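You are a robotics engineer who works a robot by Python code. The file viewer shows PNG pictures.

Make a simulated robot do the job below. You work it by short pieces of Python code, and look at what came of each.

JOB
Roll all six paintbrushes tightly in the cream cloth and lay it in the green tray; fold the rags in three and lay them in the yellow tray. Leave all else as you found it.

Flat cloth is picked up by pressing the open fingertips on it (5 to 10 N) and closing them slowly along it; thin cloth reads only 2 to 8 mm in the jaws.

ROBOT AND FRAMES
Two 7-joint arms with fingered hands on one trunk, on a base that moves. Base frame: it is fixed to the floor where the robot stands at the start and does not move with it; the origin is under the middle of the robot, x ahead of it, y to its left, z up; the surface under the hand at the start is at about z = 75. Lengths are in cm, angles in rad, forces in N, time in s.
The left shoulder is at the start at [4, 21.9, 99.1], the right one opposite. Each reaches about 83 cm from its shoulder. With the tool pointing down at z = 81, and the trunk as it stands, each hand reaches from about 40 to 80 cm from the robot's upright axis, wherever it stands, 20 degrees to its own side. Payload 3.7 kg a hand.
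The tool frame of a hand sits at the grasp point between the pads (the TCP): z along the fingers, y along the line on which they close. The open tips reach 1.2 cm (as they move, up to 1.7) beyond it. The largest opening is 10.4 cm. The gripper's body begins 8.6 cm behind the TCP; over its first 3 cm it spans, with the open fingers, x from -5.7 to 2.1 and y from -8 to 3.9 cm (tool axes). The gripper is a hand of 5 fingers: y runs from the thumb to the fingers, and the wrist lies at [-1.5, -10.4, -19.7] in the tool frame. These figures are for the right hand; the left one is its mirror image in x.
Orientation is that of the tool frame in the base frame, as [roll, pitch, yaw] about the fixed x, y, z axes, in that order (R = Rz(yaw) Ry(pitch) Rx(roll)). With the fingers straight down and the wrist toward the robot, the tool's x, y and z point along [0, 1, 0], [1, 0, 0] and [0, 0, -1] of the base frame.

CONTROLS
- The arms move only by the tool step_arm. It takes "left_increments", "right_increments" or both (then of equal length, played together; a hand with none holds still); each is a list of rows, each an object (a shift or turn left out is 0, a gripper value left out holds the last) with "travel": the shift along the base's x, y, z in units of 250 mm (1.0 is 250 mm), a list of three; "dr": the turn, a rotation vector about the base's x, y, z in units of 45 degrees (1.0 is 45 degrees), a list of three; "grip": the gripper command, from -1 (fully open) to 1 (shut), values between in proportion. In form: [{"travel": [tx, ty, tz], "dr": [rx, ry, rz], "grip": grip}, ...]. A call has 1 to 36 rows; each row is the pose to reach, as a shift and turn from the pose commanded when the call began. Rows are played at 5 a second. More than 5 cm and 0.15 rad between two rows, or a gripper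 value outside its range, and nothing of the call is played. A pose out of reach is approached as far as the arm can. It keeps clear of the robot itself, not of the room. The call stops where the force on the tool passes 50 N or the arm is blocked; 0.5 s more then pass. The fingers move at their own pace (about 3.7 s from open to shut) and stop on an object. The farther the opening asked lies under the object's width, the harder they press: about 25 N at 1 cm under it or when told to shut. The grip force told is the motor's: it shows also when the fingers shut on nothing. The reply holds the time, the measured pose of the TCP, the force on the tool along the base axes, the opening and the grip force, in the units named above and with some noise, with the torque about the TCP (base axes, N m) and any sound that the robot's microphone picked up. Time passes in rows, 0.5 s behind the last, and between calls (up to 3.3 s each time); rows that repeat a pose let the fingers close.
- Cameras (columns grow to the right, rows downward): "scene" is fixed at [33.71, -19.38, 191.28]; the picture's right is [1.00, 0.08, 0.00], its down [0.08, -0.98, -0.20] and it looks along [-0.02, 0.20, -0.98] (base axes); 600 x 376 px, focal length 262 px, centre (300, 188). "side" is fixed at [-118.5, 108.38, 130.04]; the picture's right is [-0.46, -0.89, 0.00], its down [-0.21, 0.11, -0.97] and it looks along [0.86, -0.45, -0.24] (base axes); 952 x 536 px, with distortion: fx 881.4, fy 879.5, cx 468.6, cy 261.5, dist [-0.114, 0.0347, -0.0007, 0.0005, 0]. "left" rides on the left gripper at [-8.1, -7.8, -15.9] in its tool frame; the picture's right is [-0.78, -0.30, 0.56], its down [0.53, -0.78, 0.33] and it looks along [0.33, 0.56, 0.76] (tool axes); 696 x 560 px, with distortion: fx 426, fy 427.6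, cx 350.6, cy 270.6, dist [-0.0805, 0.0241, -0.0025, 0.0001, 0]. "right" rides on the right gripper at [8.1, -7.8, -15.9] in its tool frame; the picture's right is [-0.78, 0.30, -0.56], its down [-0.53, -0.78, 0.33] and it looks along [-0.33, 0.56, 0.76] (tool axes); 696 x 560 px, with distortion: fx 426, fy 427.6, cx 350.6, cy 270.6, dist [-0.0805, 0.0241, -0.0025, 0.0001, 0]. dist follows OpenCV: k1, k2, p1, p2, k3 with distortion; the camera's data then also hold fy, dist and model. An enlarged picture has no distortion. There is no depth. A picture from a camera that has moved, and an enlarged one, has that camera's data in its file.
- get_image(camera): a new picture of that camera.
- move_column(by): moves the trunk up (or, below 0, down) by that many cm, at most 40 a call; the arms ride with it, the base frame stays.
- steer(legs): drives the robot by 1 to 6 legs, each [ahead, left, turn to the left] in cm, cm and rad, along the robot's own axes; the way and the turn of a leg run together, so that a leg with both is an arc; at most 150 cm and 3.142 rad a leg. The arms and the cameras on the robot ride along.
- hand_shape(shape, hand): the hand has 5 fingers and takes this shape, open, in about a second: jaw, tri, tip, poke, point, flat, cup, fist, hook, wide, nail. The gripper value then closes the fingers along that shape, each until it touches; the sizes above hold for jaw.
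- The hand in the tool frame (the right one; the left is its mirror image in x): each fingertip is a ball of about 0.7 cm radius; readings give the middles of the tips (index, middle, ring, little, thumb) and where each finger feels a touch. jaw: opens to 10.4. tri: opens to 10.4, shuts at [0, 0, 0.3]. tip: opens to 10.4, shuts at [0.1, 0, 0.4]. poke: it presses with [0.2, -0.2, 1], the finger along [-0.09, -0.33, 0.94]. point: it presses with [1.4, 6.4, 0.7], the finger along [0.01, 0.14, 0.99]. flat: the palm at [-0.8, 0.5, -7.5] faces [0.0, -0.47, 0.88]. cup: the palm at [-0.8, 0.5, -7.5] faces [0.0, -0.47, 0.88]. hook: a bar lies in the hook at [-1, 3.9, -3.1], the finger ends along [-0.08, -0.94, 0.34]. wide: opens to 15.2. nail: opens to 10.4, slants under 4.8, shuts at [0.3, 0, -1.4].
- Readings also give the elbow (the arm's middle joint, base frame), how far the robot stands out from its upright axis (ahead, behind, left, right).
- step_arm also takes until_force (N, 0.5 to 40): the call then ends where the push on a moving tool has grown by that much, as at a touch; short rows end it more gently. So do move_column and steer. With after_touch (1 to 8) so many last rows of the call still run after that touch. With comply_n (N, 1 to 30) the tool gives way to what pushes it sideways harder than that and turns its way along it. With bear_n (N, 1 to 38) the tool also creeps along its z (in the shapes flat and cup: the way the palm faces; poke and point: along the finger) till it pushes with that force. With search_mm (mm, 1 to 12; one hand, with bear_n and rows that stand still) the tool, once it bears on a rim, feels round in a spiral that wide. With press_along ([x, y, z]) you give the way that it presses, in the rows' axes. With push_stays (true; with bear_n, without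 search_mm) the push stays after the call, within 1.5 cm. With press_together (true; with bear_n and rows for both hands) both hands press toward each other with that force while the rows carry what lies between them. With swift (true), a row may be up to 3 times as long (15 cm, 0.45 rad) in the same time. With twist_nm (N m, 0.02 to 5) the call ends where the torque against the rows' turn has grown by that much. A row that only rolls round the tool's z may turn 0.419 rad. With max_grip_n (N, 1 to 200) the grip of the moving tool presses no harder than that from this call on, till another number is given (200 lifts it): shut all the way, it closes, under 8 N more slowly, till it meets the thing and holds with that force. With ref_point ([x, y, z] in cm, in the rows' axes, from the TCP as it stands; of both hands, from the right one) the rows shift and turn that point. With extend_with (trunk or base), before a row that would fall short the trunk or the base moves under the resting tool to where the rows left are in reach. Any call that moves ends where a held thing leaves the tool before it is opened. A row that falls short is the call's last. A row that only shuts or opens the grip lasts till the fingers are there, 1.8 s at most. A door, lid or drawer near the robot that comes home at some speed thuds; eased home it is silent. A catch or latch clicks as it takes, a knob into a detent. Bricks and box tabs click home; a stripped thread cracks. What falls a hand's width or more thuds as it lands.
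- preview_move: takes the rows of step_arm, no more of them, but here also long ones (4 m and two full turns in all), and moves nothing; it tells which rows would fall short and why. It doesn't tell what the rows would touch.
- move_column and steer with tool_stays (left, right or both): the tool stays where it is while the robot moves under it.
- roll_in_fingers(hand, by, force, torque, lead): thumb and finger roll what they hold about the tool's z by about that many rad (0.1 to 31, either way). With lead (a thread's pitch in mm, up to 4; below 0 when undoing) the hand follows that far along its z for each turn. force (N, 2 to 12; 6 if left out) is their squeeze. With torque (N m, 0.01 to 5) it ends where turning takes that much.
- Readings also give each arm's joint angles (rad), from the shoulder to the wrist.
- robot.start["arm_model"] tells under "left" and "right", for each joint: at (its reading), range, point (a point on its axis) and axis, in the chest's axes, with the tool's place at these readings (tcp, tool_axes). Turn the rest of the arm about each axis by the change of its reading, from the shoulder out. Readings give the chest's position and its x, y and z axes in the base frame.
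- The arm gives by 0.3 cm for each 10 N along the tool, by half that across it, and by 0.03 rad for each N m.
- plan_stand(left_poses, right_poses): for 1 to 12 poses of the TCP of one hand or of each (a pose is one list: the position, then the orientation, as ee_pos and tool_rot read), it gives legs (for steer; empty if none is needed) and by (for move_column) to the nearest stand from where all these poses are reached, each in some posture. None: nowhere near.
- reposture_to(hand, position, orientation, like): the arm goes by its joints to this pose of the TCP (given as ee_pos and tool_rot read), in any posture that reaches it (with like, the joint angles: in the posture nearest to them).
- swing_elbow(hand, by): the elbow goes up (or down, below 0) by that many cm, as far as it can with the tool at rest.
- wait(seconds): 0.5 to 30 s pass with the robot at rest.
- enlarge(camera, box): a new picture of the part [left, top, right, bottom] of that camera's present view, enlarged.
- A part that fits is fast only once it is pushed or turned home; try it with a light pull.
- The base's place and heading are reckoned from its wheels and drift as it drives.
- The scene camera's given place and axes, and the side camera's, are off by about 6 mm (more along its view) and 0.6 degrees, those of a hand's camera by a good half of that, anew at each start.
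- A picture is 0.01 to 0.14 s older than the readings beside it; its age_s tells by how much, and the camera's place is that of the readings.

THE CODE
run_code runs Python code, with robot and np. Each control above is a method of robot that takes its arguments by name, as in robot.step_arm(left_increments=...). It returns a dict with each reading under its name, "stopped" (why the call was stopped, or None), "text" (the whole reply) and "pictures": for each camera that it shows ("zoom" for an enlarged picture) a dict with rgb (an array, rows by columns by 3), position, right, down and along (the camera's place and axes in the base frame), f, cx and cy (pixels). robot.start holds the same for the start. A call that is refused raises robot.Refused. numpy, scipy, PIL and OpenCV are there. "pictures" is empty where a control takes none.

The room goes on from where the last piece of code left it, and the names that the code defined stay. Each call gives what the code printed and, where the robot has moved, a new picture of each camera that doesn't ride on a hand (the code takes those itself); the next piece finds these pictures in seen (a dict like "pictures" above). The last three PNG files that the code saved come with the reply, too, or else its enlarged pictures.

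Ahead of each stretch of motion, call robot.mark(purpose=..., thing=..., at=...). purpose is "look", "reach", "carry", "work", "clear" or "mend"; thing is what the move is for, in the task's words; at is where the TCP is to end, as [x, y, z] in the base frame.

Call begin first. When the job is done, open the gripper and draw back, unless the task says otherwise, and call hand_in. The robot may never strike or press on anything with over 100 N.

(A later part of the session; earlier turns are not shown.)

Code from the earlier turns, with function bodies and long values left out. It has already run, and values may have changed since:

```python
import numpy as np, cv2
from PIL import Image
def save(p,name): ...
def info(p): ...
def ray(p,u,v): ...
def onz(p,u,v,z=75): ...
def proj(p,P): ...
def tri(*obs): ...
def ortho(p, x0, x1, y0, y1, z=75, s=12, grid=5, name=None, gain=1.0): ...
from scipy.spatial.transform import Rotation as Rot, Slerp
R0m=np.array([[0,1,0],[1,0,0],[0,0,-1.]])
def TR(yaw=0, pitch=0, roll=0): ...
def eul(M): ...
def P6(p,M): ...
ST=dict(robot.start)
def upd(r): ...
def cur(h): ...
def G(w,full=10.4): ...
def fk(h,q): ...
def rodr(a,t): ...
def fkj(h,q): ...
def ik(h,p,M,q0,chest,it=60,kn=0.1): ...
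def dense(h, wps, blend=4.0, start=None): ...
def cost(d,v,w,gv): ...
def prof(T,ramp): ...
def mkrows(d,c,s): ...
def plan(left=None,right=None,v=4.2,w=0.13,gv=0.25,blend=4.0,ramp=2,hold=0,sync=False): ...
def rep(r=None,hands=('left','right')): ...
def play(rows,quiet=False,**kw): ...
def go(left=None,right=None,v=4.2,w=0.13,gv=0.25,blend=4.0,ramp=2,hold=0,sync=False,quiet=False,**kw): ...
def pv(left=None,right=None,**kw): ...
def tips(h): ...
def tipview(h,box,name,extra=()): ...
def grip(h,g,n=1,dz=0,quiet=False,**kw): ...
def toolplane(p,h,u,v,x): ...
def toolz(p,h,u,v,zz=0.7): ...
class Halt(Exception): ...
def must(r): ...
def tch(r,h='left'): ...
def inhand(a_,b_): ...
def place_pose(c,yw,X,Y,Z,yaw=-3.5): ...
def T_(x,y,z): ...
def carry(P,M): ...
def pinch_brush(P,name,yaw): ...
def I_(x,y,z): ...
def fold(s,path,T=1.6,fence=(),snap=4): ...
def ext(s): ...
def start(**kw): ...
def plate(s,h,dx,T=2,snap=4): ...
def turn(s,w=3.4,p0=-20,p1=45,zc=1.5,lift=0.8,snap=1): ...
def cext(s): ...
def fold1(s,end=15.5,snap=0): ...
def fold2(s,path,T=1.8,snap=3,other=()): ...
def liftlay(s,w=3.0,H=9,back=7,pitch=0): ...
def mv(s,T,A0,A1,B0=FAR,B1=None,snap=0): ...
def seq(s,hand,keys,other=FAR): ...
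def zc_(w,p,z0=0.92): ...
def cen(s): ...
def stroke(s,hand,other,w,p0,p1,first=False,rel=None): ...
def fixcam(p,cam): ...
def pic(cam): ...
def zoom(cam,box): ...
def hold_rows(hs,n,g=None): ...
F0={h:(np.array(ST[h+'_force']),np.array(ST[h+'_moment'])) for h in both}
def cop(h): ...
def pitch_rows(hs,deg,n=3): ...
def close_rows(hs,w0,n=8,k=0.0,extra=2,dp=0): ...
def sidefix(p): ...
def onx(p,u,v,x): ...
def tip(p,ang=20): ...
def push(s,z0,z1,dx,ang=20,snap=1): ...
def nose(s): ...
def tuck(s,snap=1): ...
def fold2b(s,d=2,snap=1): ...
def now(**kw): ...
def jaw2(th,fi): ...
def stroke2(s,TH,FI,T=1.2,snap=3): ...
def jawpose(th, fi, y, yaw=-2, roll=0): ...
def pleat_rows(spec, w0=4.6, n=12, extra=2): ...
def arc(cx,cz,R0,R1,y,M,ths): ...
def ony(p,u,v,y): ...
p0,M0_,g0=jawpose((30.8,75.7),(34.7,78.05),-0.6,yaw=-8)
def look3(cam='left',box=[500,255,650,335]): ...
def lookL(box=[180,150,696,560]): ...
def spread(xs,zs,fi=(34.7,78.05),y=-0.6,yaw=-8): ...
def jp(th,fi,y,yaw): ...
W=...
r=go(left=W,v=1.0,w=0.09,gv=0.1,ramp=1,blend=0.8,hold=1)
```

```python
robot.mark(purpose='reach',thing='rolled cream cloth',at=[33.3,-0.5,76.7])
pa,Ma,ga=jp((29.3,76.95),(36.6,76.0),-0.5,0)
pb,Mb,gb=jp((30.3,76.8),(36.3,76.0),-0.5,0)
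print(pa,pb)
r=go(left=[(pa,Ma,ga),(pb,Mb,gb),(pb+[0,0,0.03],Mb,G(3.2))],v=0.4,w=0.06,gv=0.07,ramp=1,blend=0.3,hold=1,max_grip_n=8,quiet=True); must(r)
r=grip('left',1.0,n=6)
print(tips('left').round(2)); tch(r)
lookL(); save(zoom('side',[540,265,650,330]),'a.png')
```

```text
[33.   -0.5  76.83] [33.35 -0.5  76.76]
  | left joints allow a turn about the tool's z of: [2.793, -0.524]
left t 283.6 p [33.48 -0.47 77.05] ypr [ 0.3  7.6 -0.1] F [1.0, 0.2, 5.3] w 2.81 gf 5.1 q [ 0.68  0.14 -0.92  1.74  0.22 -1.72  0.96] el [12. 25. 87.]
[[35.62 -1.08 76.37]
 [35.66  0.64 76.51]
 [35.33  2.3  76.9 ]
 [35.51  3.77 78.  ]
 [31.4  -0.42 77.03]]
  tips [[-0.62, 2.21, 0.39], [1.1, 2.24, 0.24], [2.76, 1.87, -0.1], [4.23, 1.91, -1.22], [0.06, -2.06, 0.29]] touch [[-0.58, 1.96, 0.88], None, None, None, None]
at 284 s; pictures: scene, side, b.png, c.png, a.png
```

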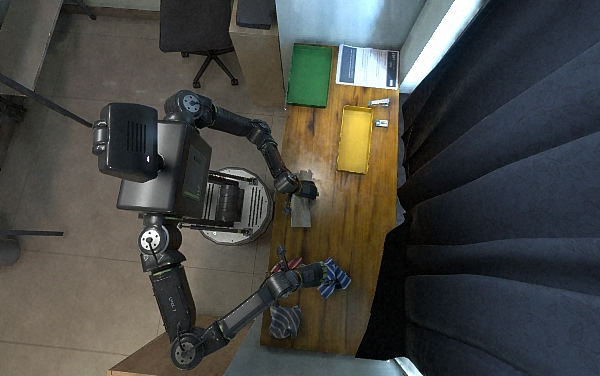

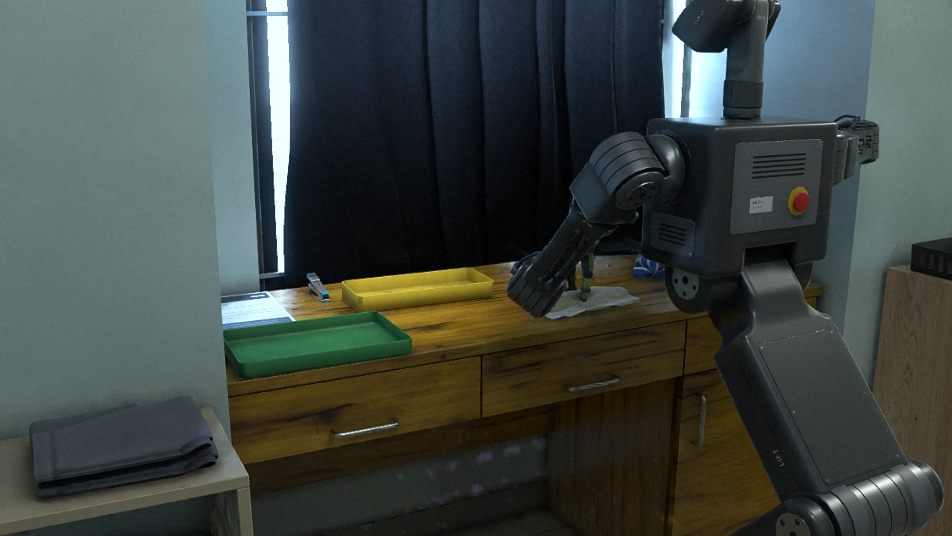

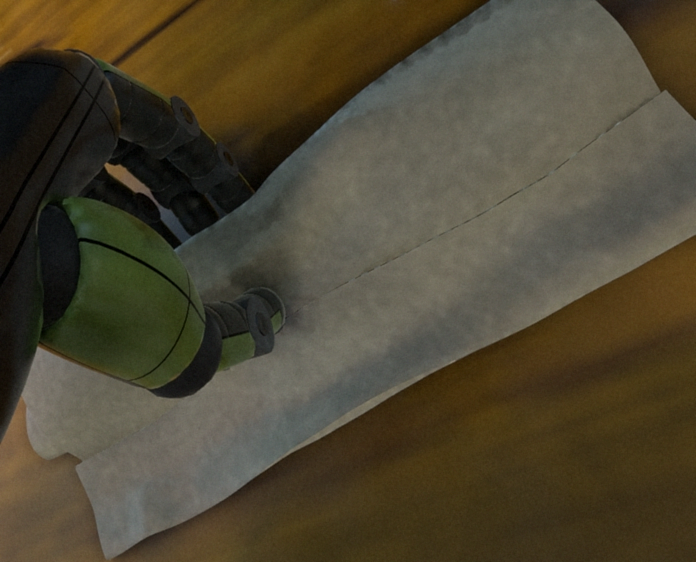

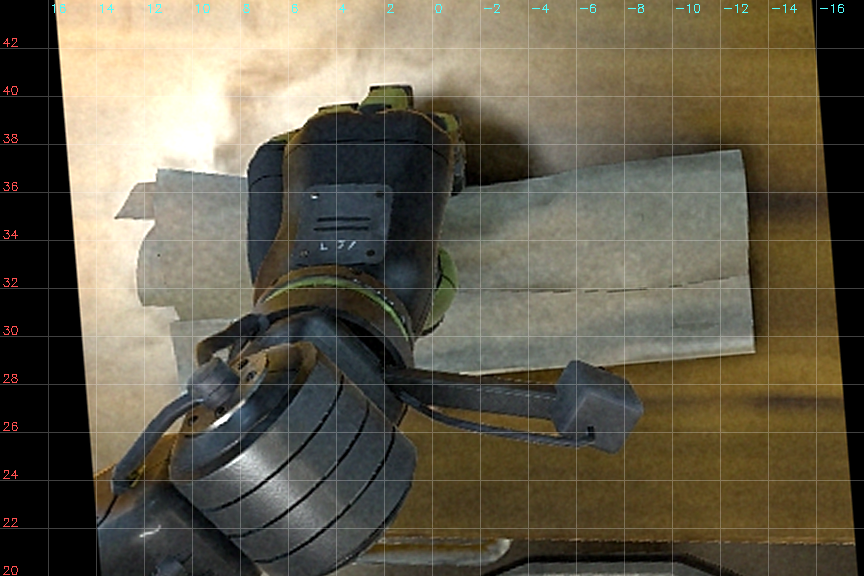

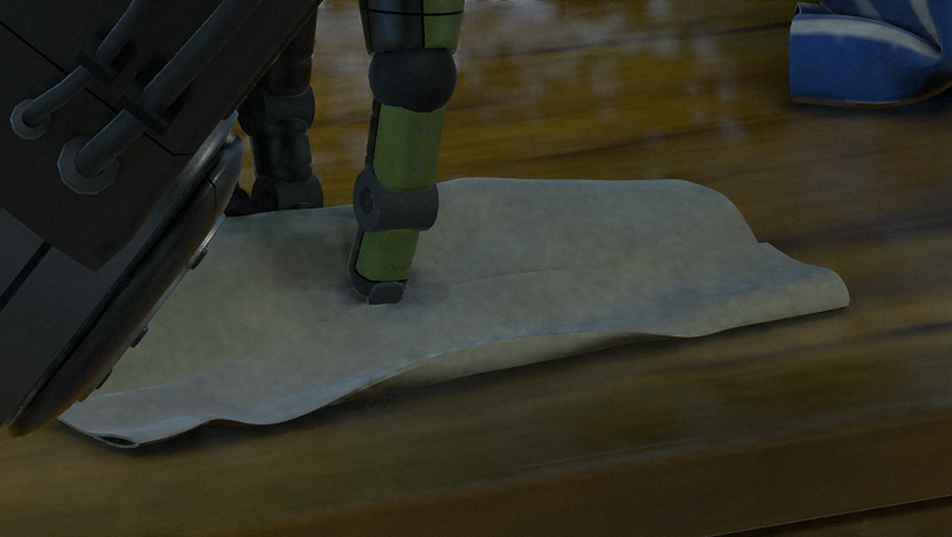

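```python
robot.mark(purpose='mend',thing='rolled cream cloth (room to open the hem)',at=[41.5,-1.0,76.9])
p,M=cur('left')
r=play({'left_increments':[{'travel':[8*f/25,-0.6*f/25,0.08*min(1,4*f)/25],'dr':[0,0,0],'grip':1.0} for f in (0.04,0.12,0.25,0.4,0.55,0.7,0.85,0.95,1.0,1.0)]}); must(r)
print(tips('left').round(2)); tch(r)
def lookL(box=[180,150,696,560]):
    pl=zoom('left',box); Image.fromarray(np.clip(np.asarray(pl['rgb']).astype(float)*1.4,0,255).astype(np.uint8)).save('b.png')
    p=zoom('scene',[275,165,355,235]); ortho(p,26,52,-18,18,z=76.5,s=24,grid=2,name='c.png',gain=1.5)
lookL(); save(zoom('side',[500,260,640,330]),'a.png')
```

```text
| left joints allow a turn about the tool's z of: [1.745, -1.047]
left t 285.9 p [41.31 -1.05 77.01] ypr [0.2 7.8 0. ] F [-1.2, 0.4, 4.1] w 2.74 gf 5.0 q [ 0.83  0.06 -0.89  1.39  0.28 -1.55  0.85] el [15. 22. 91.]
[[43.38 -1.67 76.31]
 [43.41  0.08 76.33]
 [43.03  1.79 76.78]
 [43.24  3.24 78.04]
 [39.23 -1.   77.  ]]
  tips [[-0.63, 2.14, 0.41], [1.12, 2.18, 0.39], [2.83, 1.74, -0.01], [4.28, 1.79, -1.28], [0.06, -2.06, 0.29]] touch None
at 286 s; pictures: scene, side, b.png, c.png, a.png
```

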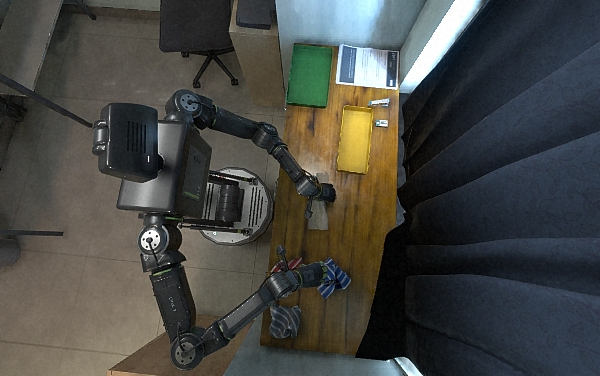

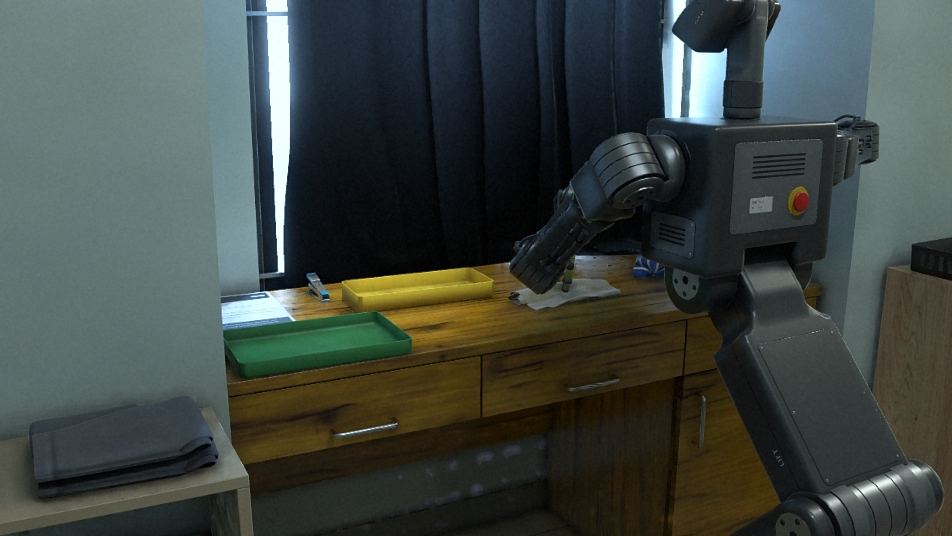

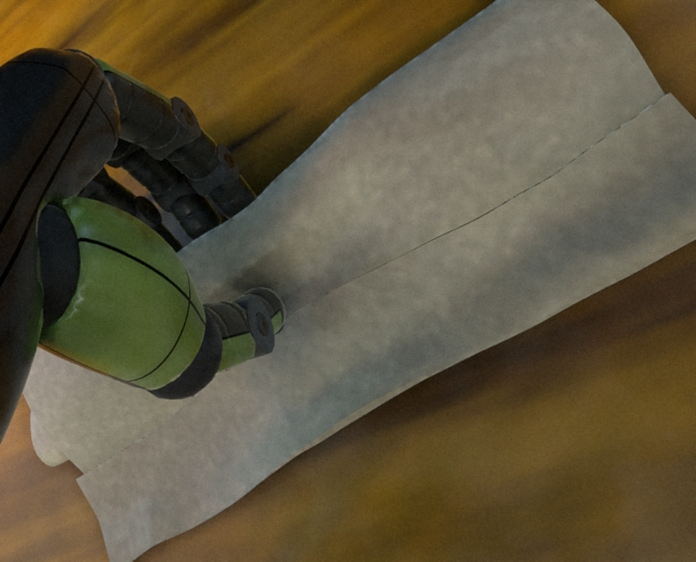

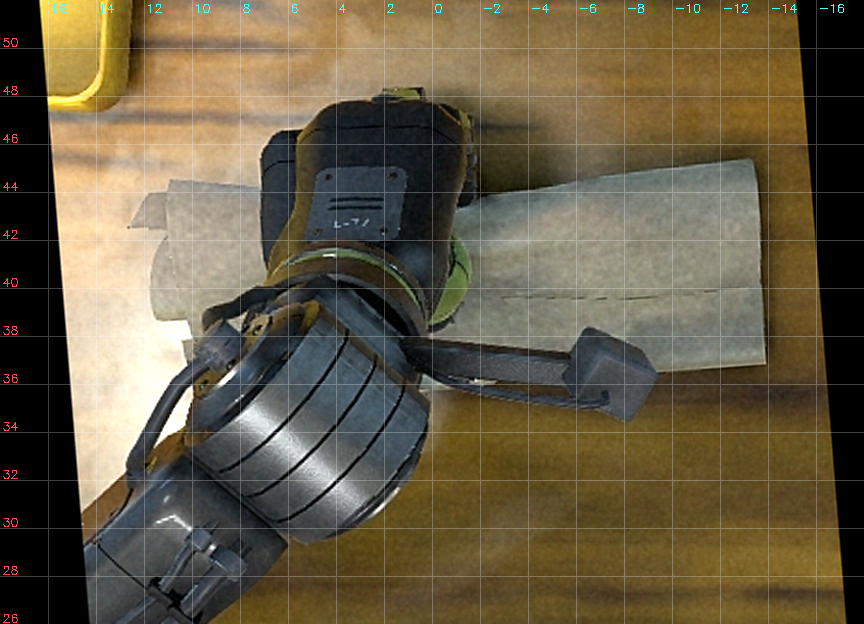

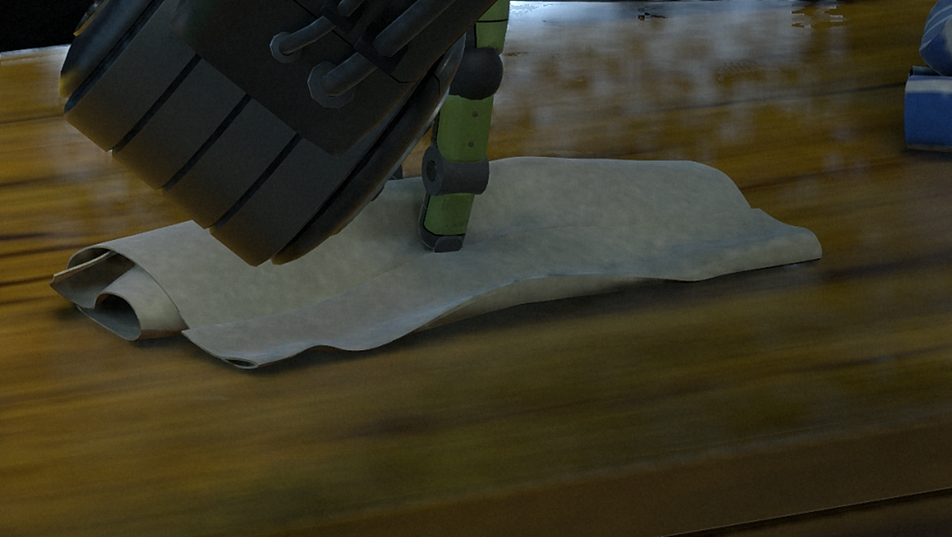

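```python
robot.mark(purpose='mend',thing='cream cloth (open the turned-back hem)',at=[28.5,-1.3,76.5])
p,M=cur('left')
r=go(left=[(p+[-0.1,0,0.1],M,G(4.6))],v=0.5,gv=0.12,ramp=1,quiet=True); must(r)
pa,Ma,ga=jp((34.0,76.7),(37.3,75.8),-1.3,1)
print(pa,ga,Rot.from_matrix(Ma@R0m.T).as_euler('ZYX',degrees=True))
r=go(left=[(p+[-0.5,0,3.0],M,G(4.2)),(pa+[0.6,0,3.8],Ma,ga),(pa+[0,0,1.5],Ma,ga)],v=1.6,gv=0.12,blend=1.5,ramp=1,hold=1); must(r)
F0['left']=(np.array(ST['left_force']),np.array(ST['left_moment']))
print(tips('left').round(2))
lookL(); save(zoom('side',[500,260,640,330]),'a.png')
```

```text
[35.74 -1.3  76.6 ] 0.6210526393658822 [ 1.   15.26  0.  ]
  | left joints allow a turn about the tool's z of: [2.094, -1.571]
left t 291.1 p [35.71 -1.32 78.19] ypr [ 1.  15.1 -0.2] F [0.4, 0.0, 0.0] w 2.03 gf 0.0 q [ 0.9   0.14 -1.03  1.54  0.51 -1.7   1.03] el [16. 25. 92.]
[[37.11 -1.96 77.57]
 [37.35 -0.21 77.44]
 [37.46  1.42 77.74]
 [37.87  3.   78.84]
 [34.3  -1.45 78.42]]
at 291 s; pictures: scene, side, b.png, c.png, a.png
```

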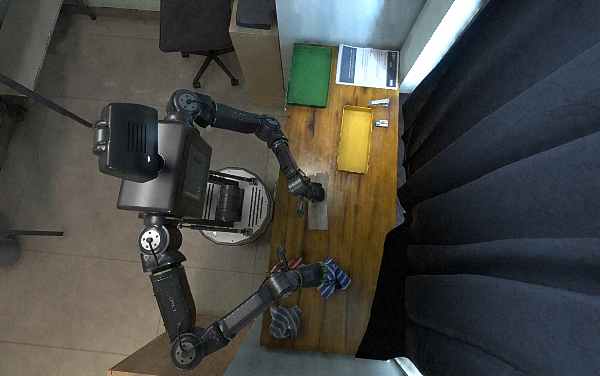

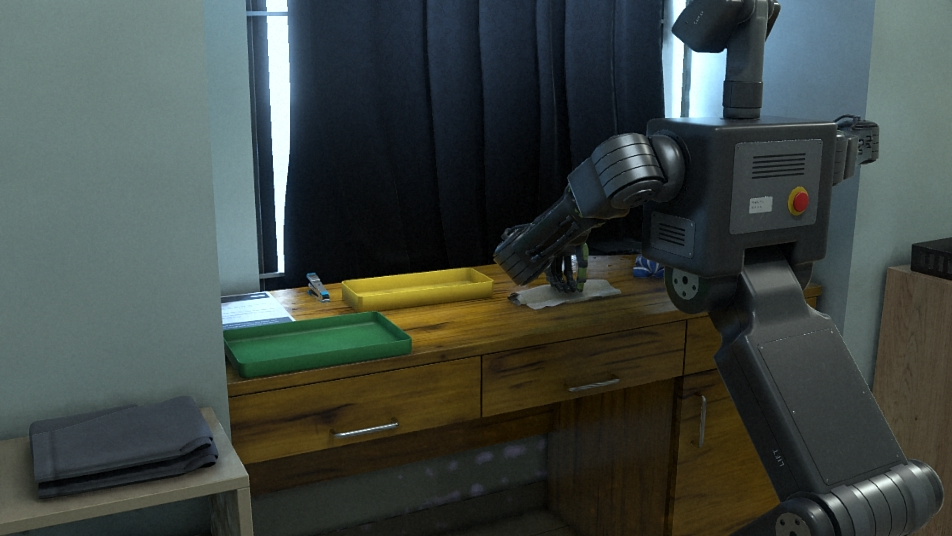

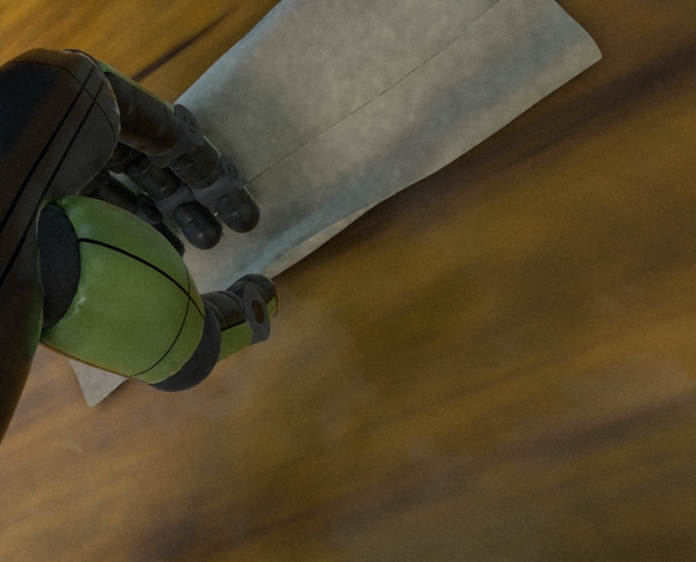

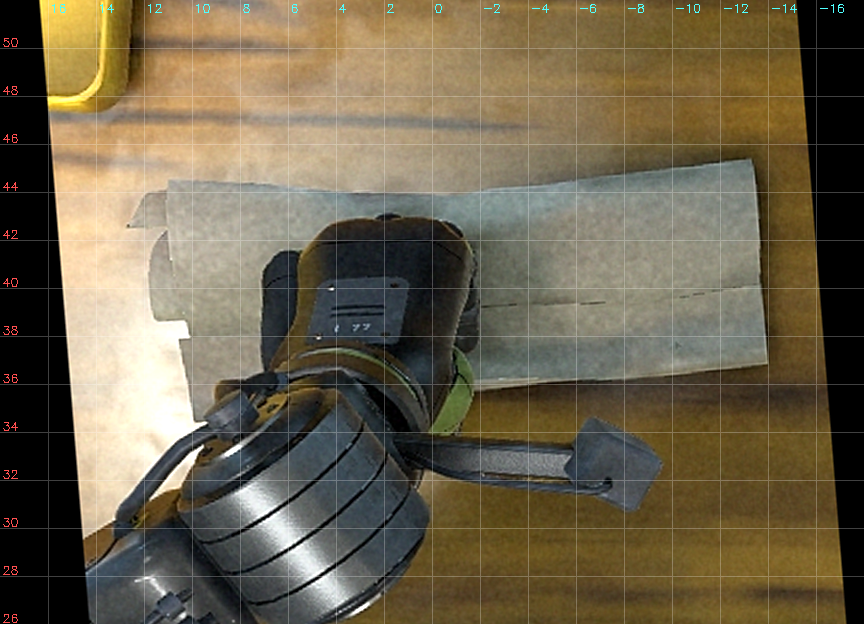

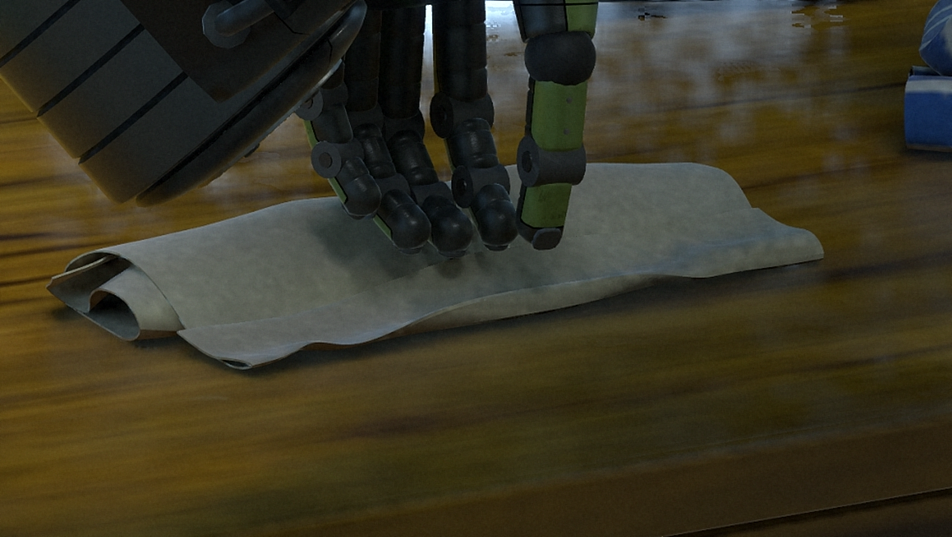

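```python
r=go(left=[(pa+[-0.55,0,0.6],Ma,ga),(pa+[-0.6,0,-0.3],Ma,ga)],v=0.3,ramp=1,blend=0.2,until_force=3,hold=1)
print(tips('left').round(2)); tch(r)
zt=cur('left')[0][2]
fz=ST['left_force'][2]-F0['left'][0][2]
dz=-0.03*max(0,3.5-fz); print(fz,dz)
r=play({'left_increments':[{'travel':[-7*f/25,0,dz/25],'dr':[0,0,0],'grip':ga} for f in (0.03,0.1,0.2,0.3,0.4,0.5,0.6,0.7,0.8,0.9,0.97,1.0,1.0)]}); must(r)
print(tips('left').round(2)); tch(r)
def lookL(box=[180,100,696,560]):
    pl=zoom('left',box); Image.fromarray(np.clip(np.asarray(pl['rgb']).astype(float)*1.4,0,255).astype(np.uint8)).save('b.png')
    p=zoom('scene',[270,165,355,235]); ortho(p,22,50,-18,18,z=76.0,s=24,grid=2,name='c.png',gain=1.5)
lookL(); save(zoom('side',[505,260,650,335]),'a.png')
```

```text
STOPPED: stopped in row 8 (left hand): the force on the tool changed by as much as was asked; the commanded pose now lies on the row's line, as far along as the tool got
  | left joints allow a turn about the tool's z of: [2.094, -1.571]
  | stopped in row 8 (left hand): the force on the tool changed by as much as was asked; the commanded pose now lies on the row's line, as far along as the tool got
left t 293.1 p [35.2  -1.3  76.84] ypr [ 1.  15.1 -0.2] F [-0.3, 0.2, 0.8] w 2.16 gf 0.3 q [ 0.87  0.15 -1.04  1.55  0.49 -1.67  1.04] el [16. 25. 92.]
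[[36.72 -1.87 76.01]
 [36.71 -0.21 76.  ]
 [36.95  1.44 76.39]
 [37.36  3.02 77.49]
 [33.33 -1.28 77.09]]
  tips [[-0.6, 1.67, 0.41], [1.06, 1.69, 0.41], [2.71, 1.85, -0.04], [4.28, 1.99, -1.22], [0.05, -1.87, 0.25]] touch None
0.8 -0.081
  | left joints allow a turn about the tool's z of: [3.142, -2.094]
left t 295.9 p [28.16 -1.33 76.77] ypr [ 1.  15.2 -0.2] F [0.4, 0.1, 0.3] w 2.16 gf 0.0 q [ 0.87  0.24 -1.19  1.81  0.55 -1.76  1.27] el [15. 28. 92.]
[[29.67 -1.91 75.94]
 [29.66 -0.24 75.93]
 [29.91  1.41 76.31]
 [30.32  2.99 77.41]
 [26.29 -1.31 77.02]]
  tips [[-0.6, 1.67, 0.41], [1.06, 1.69, 0.41], [2.71, 1.85, -0.04], [4.28, 1.99, -1.22], [0.05, -1.87, 0.25]] touch None
at 296 s; pictures: scene, side, b.png, c.png, a.png
```

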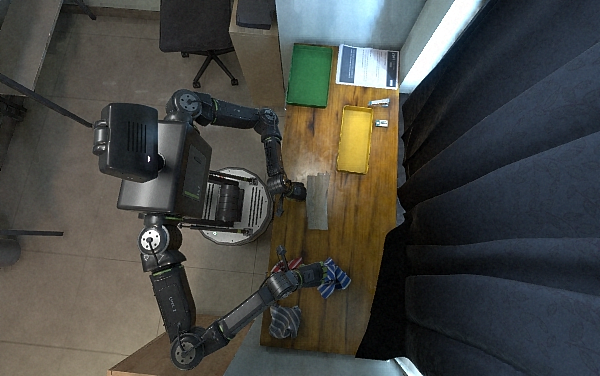

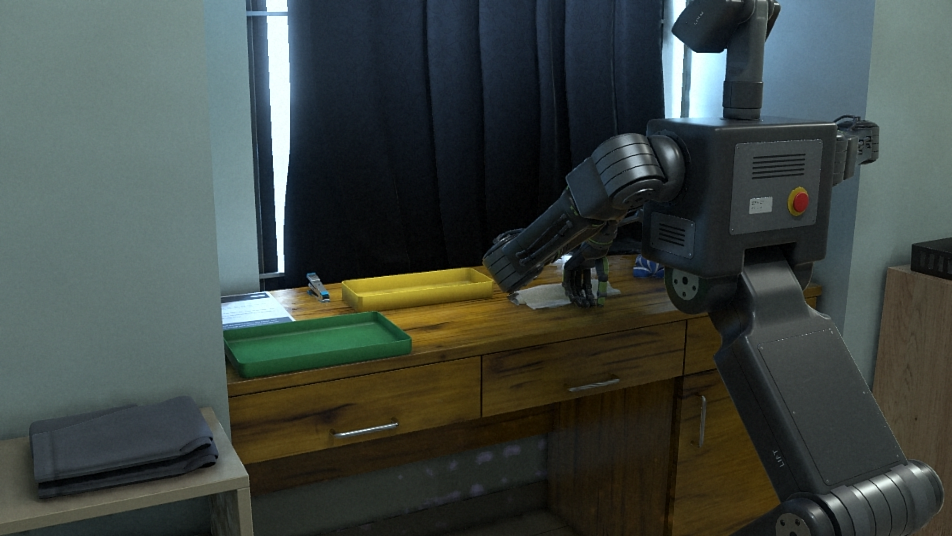

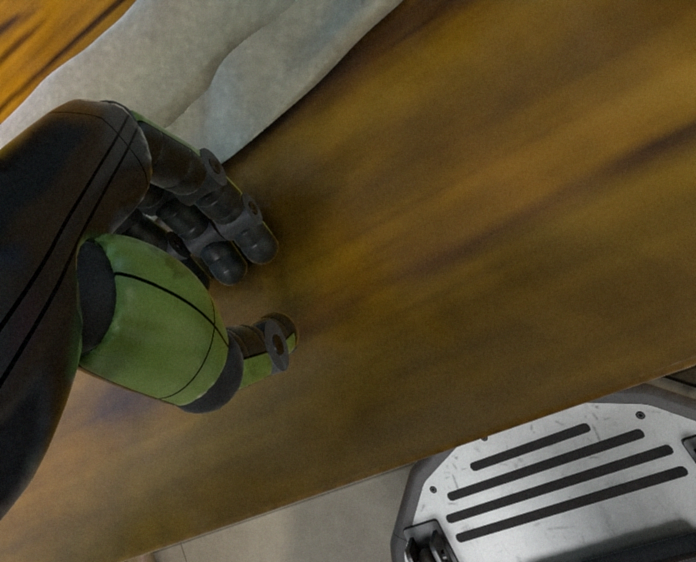

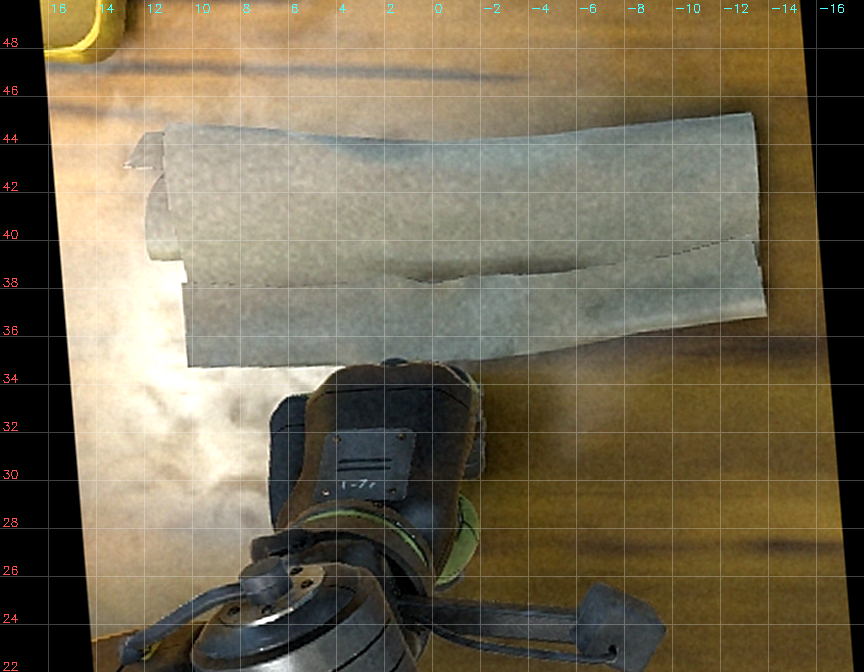

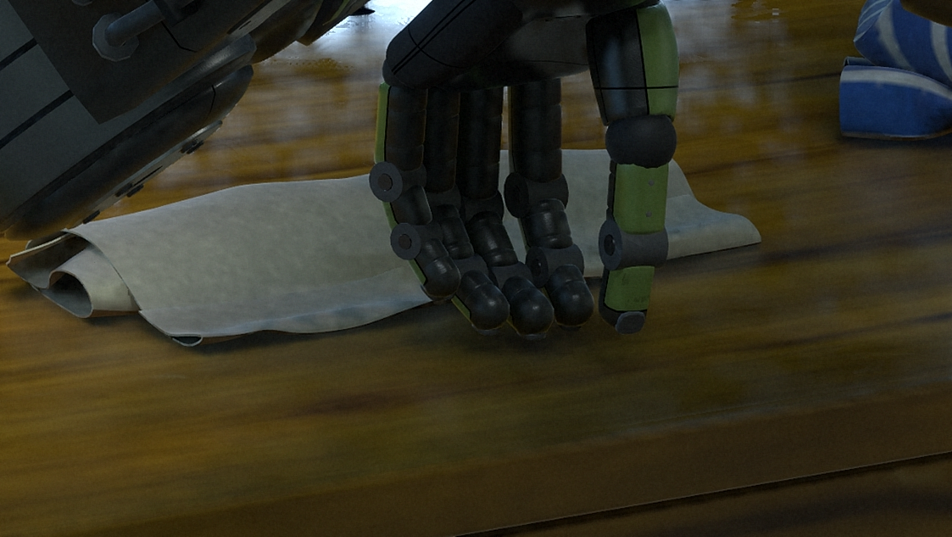

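```python
pl=zoom('left',[200,0,560,260]); Image.fromarray(np.clip(np.asarray(pl['rgb']).astype(float)*1.5,0,255).astype(np.uint8)).save('a.png')
p=zoom('scene',[295,178,335,228]); ortho(p,32,48,-15,14,z=76.3,s=32,grid=2,name='c.png',gain=1.5)
pr=pic('right'); Image.fromarray(np.clip(np.asarray(pr['rgb']).astype(float)*1.4,0,255).astype(np.uint8)).save('b.png')
```

```text
at 296 s; pictures: a.png, c.png, b.png
```

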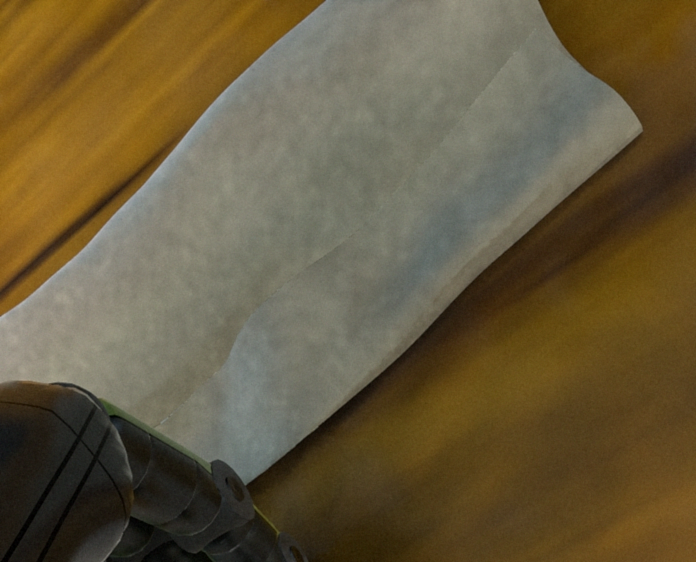

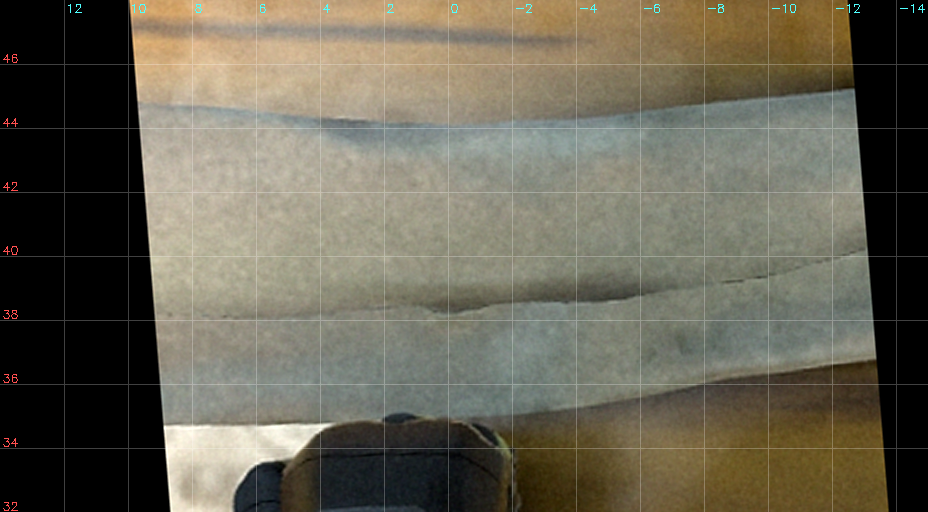

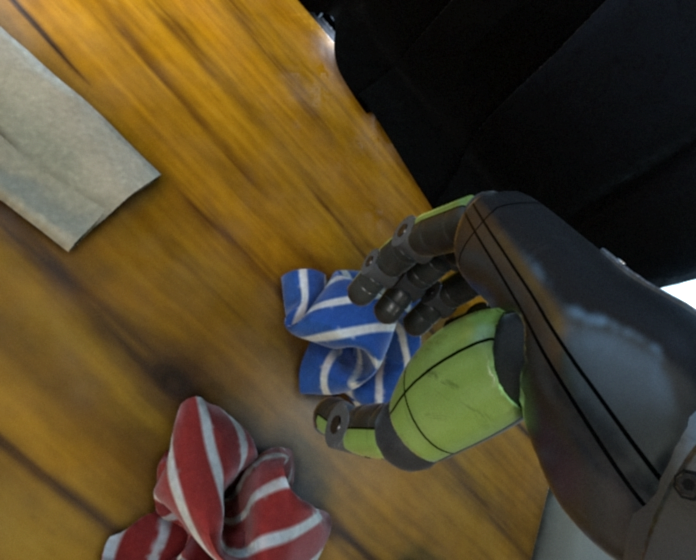

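```python
for (u,v) in [(160,425),(228,358),(245,322),(262,300),(300,272),(350,238),(430,158),(530,38)]:
    out=[]
    for z in (75.2,76,76.8):
        q=onz(pl,u,v,z); out.append((q[:2]+[0.75,0.8]).round(2))
    print((u,v),out)
print('nose',[(onz(pl,u,v,75.0)[:2]+[0.75,0.8]).round(2) for u,v in [(250,483),(400,358),(480,275),(640,130)]])
print('far sil',[[(onz(pl,u,v,z)[:2]+[0.75,0.8]).round(2) for z in (77,77.5,78)] for u,v in [(100,230),(200,118)]])
s=zoom('side',[500,275,560,312]); Image.fromarray(np.clip(np.asarray(s['rgb']).astype(float)*2.0,0,255).astype(np.uint8)).save('a.png')
```

```text
(160, 425) [array([38.39,  0.82]), array([37.85,  0.43]), array([37.3 ,  0.04])]
(228, 358) [array([38.76, -2.11]), array([38.2 , -2.37]), array([37.64, -2.64])]
(245, 322) [array([39.37, -3.08]), array([38.79, -3.3 ]), array([38.2 , -3.53])]
(262, 300) [array([39.6 , -3.84]), array([39.  , -4.03]), array([38.41, -4.23])]
(300, 272) [array([39.53, -5.19]), array([38.93, -5.33]), array([38.34, -5.47])]
(350, 238) [array([39.36, -6.86]), array([38.77, -6.92]), array([38.19, -6.99])]
(430, 158) [array([39.75, -9.69]), array([39.14, -9.64]), array([38.54, -9.59])]
(530, 38) [array([ 40.67, -13.22]), array([ 40.03, -13.02]), array([ 39.39, -12.82])]
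nose [array([35.11, -0.92]), array([35.54, -6.31]), array([36.13, -9.09]), array([ 36.72, -13.82])]
far sil [[array([43.92, -0.94]), array([43.38, -1.16]), array([42.84, -1.38])], [array([44.44, -5.23]), array([43.89, -5.32]), array([43.33, -5.42])]]
at 296 s; pictures: a.png
```

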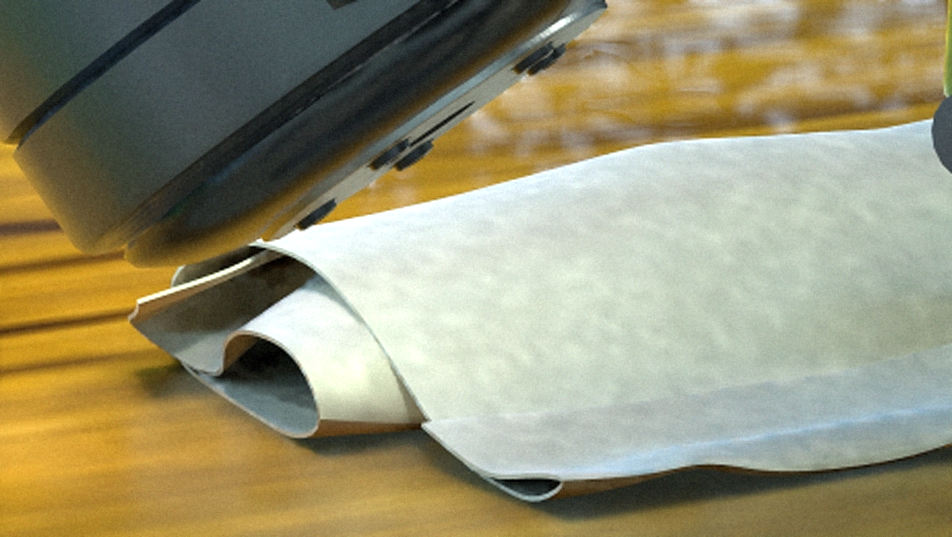

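```python
robot.mark(purpose='mend',thing='cream cloth (open the turned-back hem)',at=[28.0,-0.6,76.5])
r=go(left=[((29.5,-1.1,78.0),Ma,ga),((34.2,-0.6,78.0),Ma,ga),((34.3,-0.6,76.62),Ma,ga)],v=1.3,ramp=1,blend=1.0,quiet=True); must(r)
rows={'left_increments':[{'travel':[-6.5*f/25,0,0],'dr':[0,0,0],'grip':ga} for f in (0,0,0,0.03,0.1,0.2,0.3,0.4,0.5,0.6,0.7,0.8,0.9,0.97,1.0,1.0)]}
r=play(rows,bear_n=3.5,press_along=[0,0,-1]); must(r)
print(tips('left').round(2)); tch(r)
lookL(); save(zoom('side',[505,260,650,335]),'a.png')
```

```text
| left joints allow a turn about the tool's z of: [3.665, -2.094]
left t 301.3 p [27.92 -0.57 76.51] ypr [ 1.1 15.1  0.3] F [1.1, 0.4, 2.9] w 2.07 gf 0.0 q [ 0.84  0.26 -1.18  1.83  0.52 -1.77  1.25] el [14. 28. 91.]
[[29.44 -1.14 75.68]
 [29.43  0.52 75.68]
 [29.67  2.17 76.08]
 [30.09  3.74 77.19]
 [26.05 -0.55 76.76]]
  tips [[-0.6, 1.67, 0.41], [1.06, 1.69, 0.41], [2.71, 1.85, -0.04], [4.28, 1.99, -1.22], [0.05, -1.87, 0.25]] touch None
at 302 s; pictures: scene, side, b.png, c.png, a.png
```

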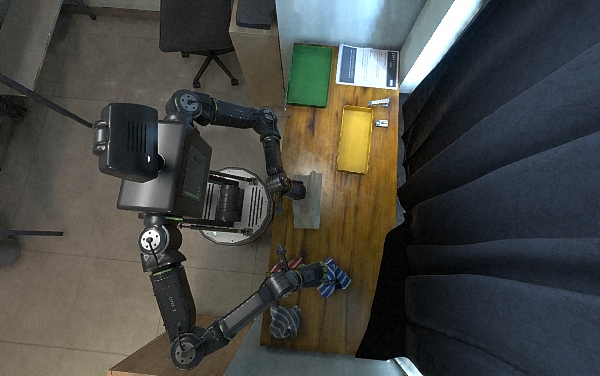

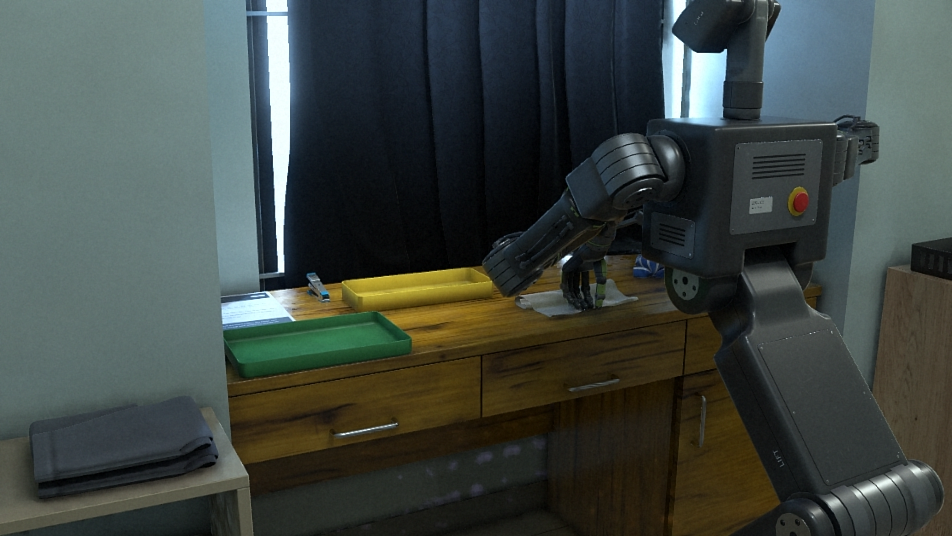

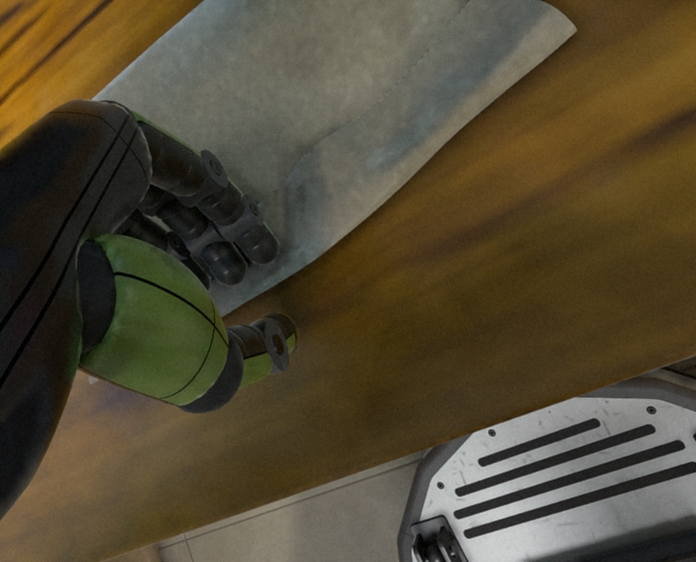

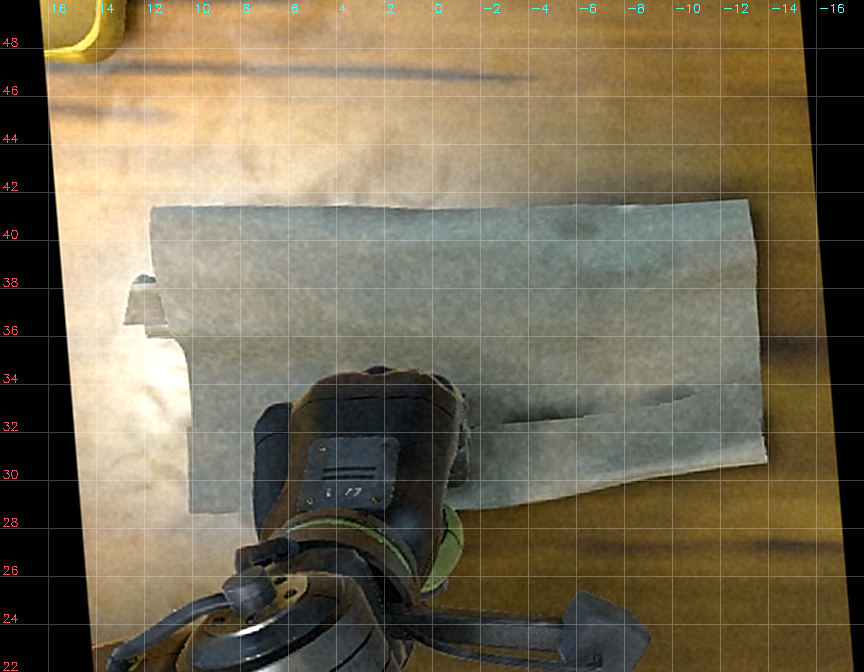

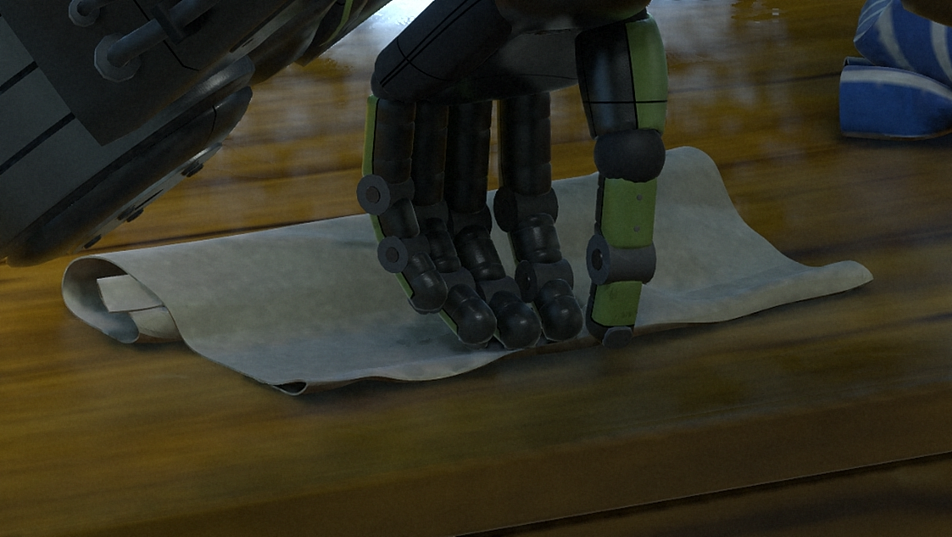

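```python
pl=zoom('left',[330,60,640,330]); Image.fromarray(np.clip(np.asarray(pl['rgb']).astype(float)*1.7,0,255).astype(np.uint8)).save('a.png')
p=zoom('scene',[285,178,330,232]); ortho(p,26,44,-15,8,z=75.8,s=36,grid=2,name='c.png',gain=1.5)
a=ortho(pl,26,40,-15,2,z=75.0,s=36,grid=2,gain=1.7); b=ortho(pl,26,40,-15,2,z=76.0,s=36,grid=2,gain=1.7)
Image.fromarray(np.hstack([a,b])).save('b.png')
```

```text
at 302 s; pictures: a.png, c.png, b.png
```

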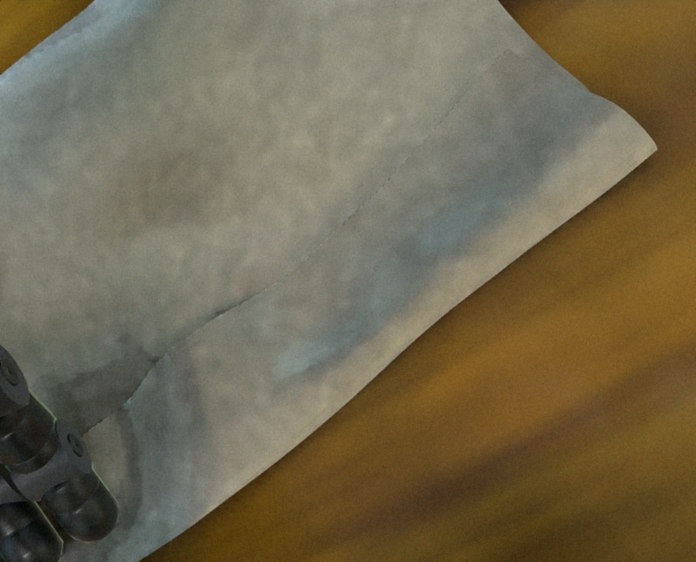

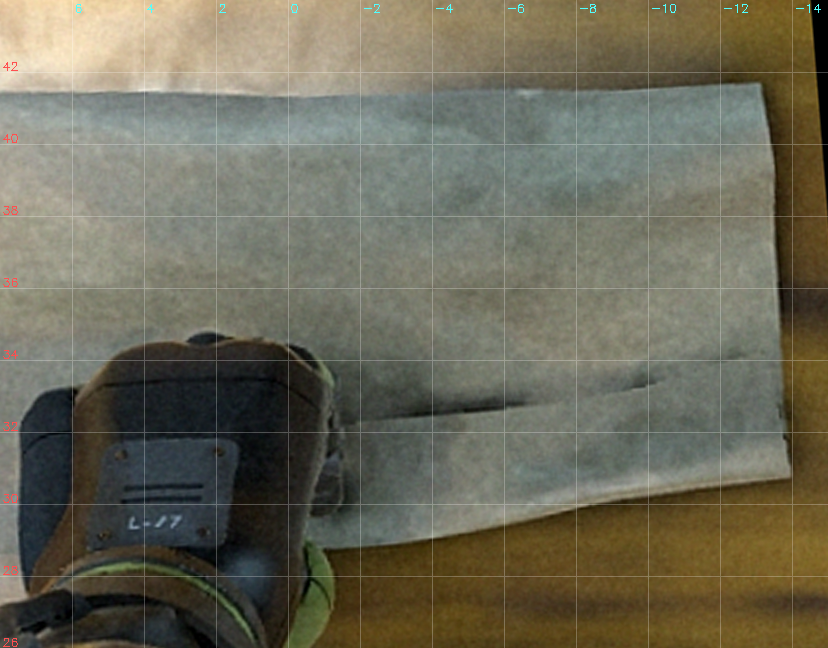

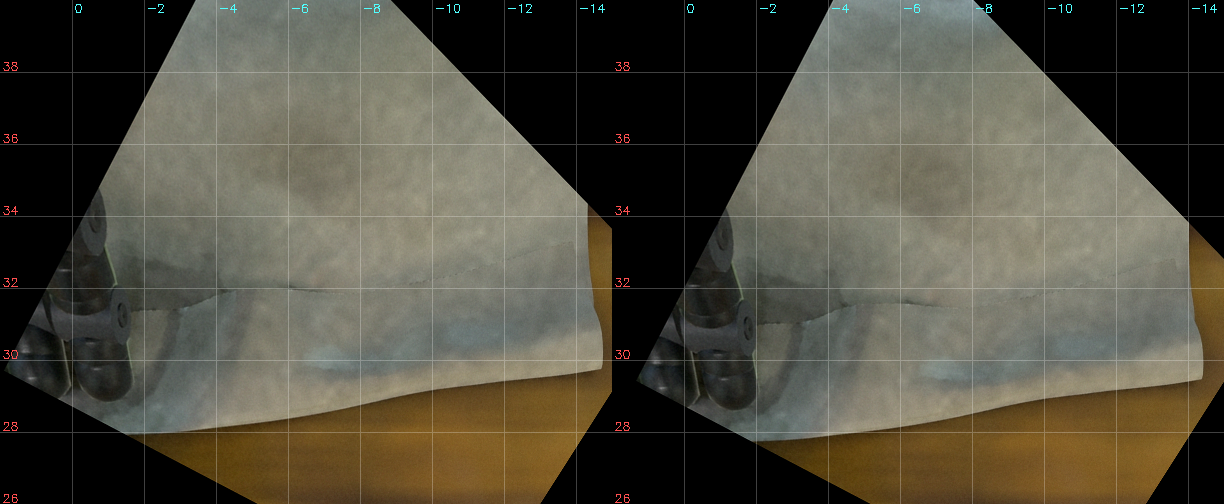

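```python
robot.mark(purpose='mend',thing='cream cloth (open the turned-back hem)',at=[31.8,-1.8,76.0])
Mb=TR(1,1.0,-0.5); gb=G(1.5)
r=go(left=[((28.2,-0.7,77.6),TR(1,12,0),gb),((31.9,-1.8,77.6),Mb,gb),((31.9,-1.8,76.7),Mb,gb)],v=1.0,w=0.08,ramp=1,blend=0.8,hold=1,quiet=True); must(r)
F0['left']=(np.array(ST['left_force']),np.array(ST['left_moment']))
r=play({'left_increments':[{'travel':[0,0,-d/25],'dr':[0,0,0],'grip':gb} for d in (0.25,0.45,0.55,0.55,0.55,0.55)]},bear_n=5); must(r)
print(cop('left')); print(tips('left').round(2)); tch(r)
lookL(); save(zoom('side',[505,260,650,335]),'a.png')
```

```text
| left joints allow a turn about the tool's z of: [3.84, -1.745]
left t 305.8 p [31.84 -1.79 76.11] ypr [ 1.1  0.9 -0.8] F [0.6, -0.1, 5.6] w 1.49 gf 0.1 q [ 0.83  0.25 -1.26  1.82  0.27 -1.64  1.3 ] el [14. 28. 91.]
(array([-0.77,  1.  ]), array([0.4, 0.1, 5.5]))
[[33.15 -2.33 75.73]
 [33.3  -0.67 75.7 ]
 [33.26  0.91 76.09]
 [33.55  2.54 77.24]
 [30.21 -1.84 75.91]]
  tips [[-0.56, 1.31, 0.37], [1.1, 1.49, 0.37], [2.67, 1.47, -0.04], [4.28, 1.77, -1.22], [-0.02, -1.63, 0.23]] touch [[-0.9, 1.42, 1.26], None, None, None, None]
at 306 s; pictures: scene, side, b.png, c.png, a.png
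```

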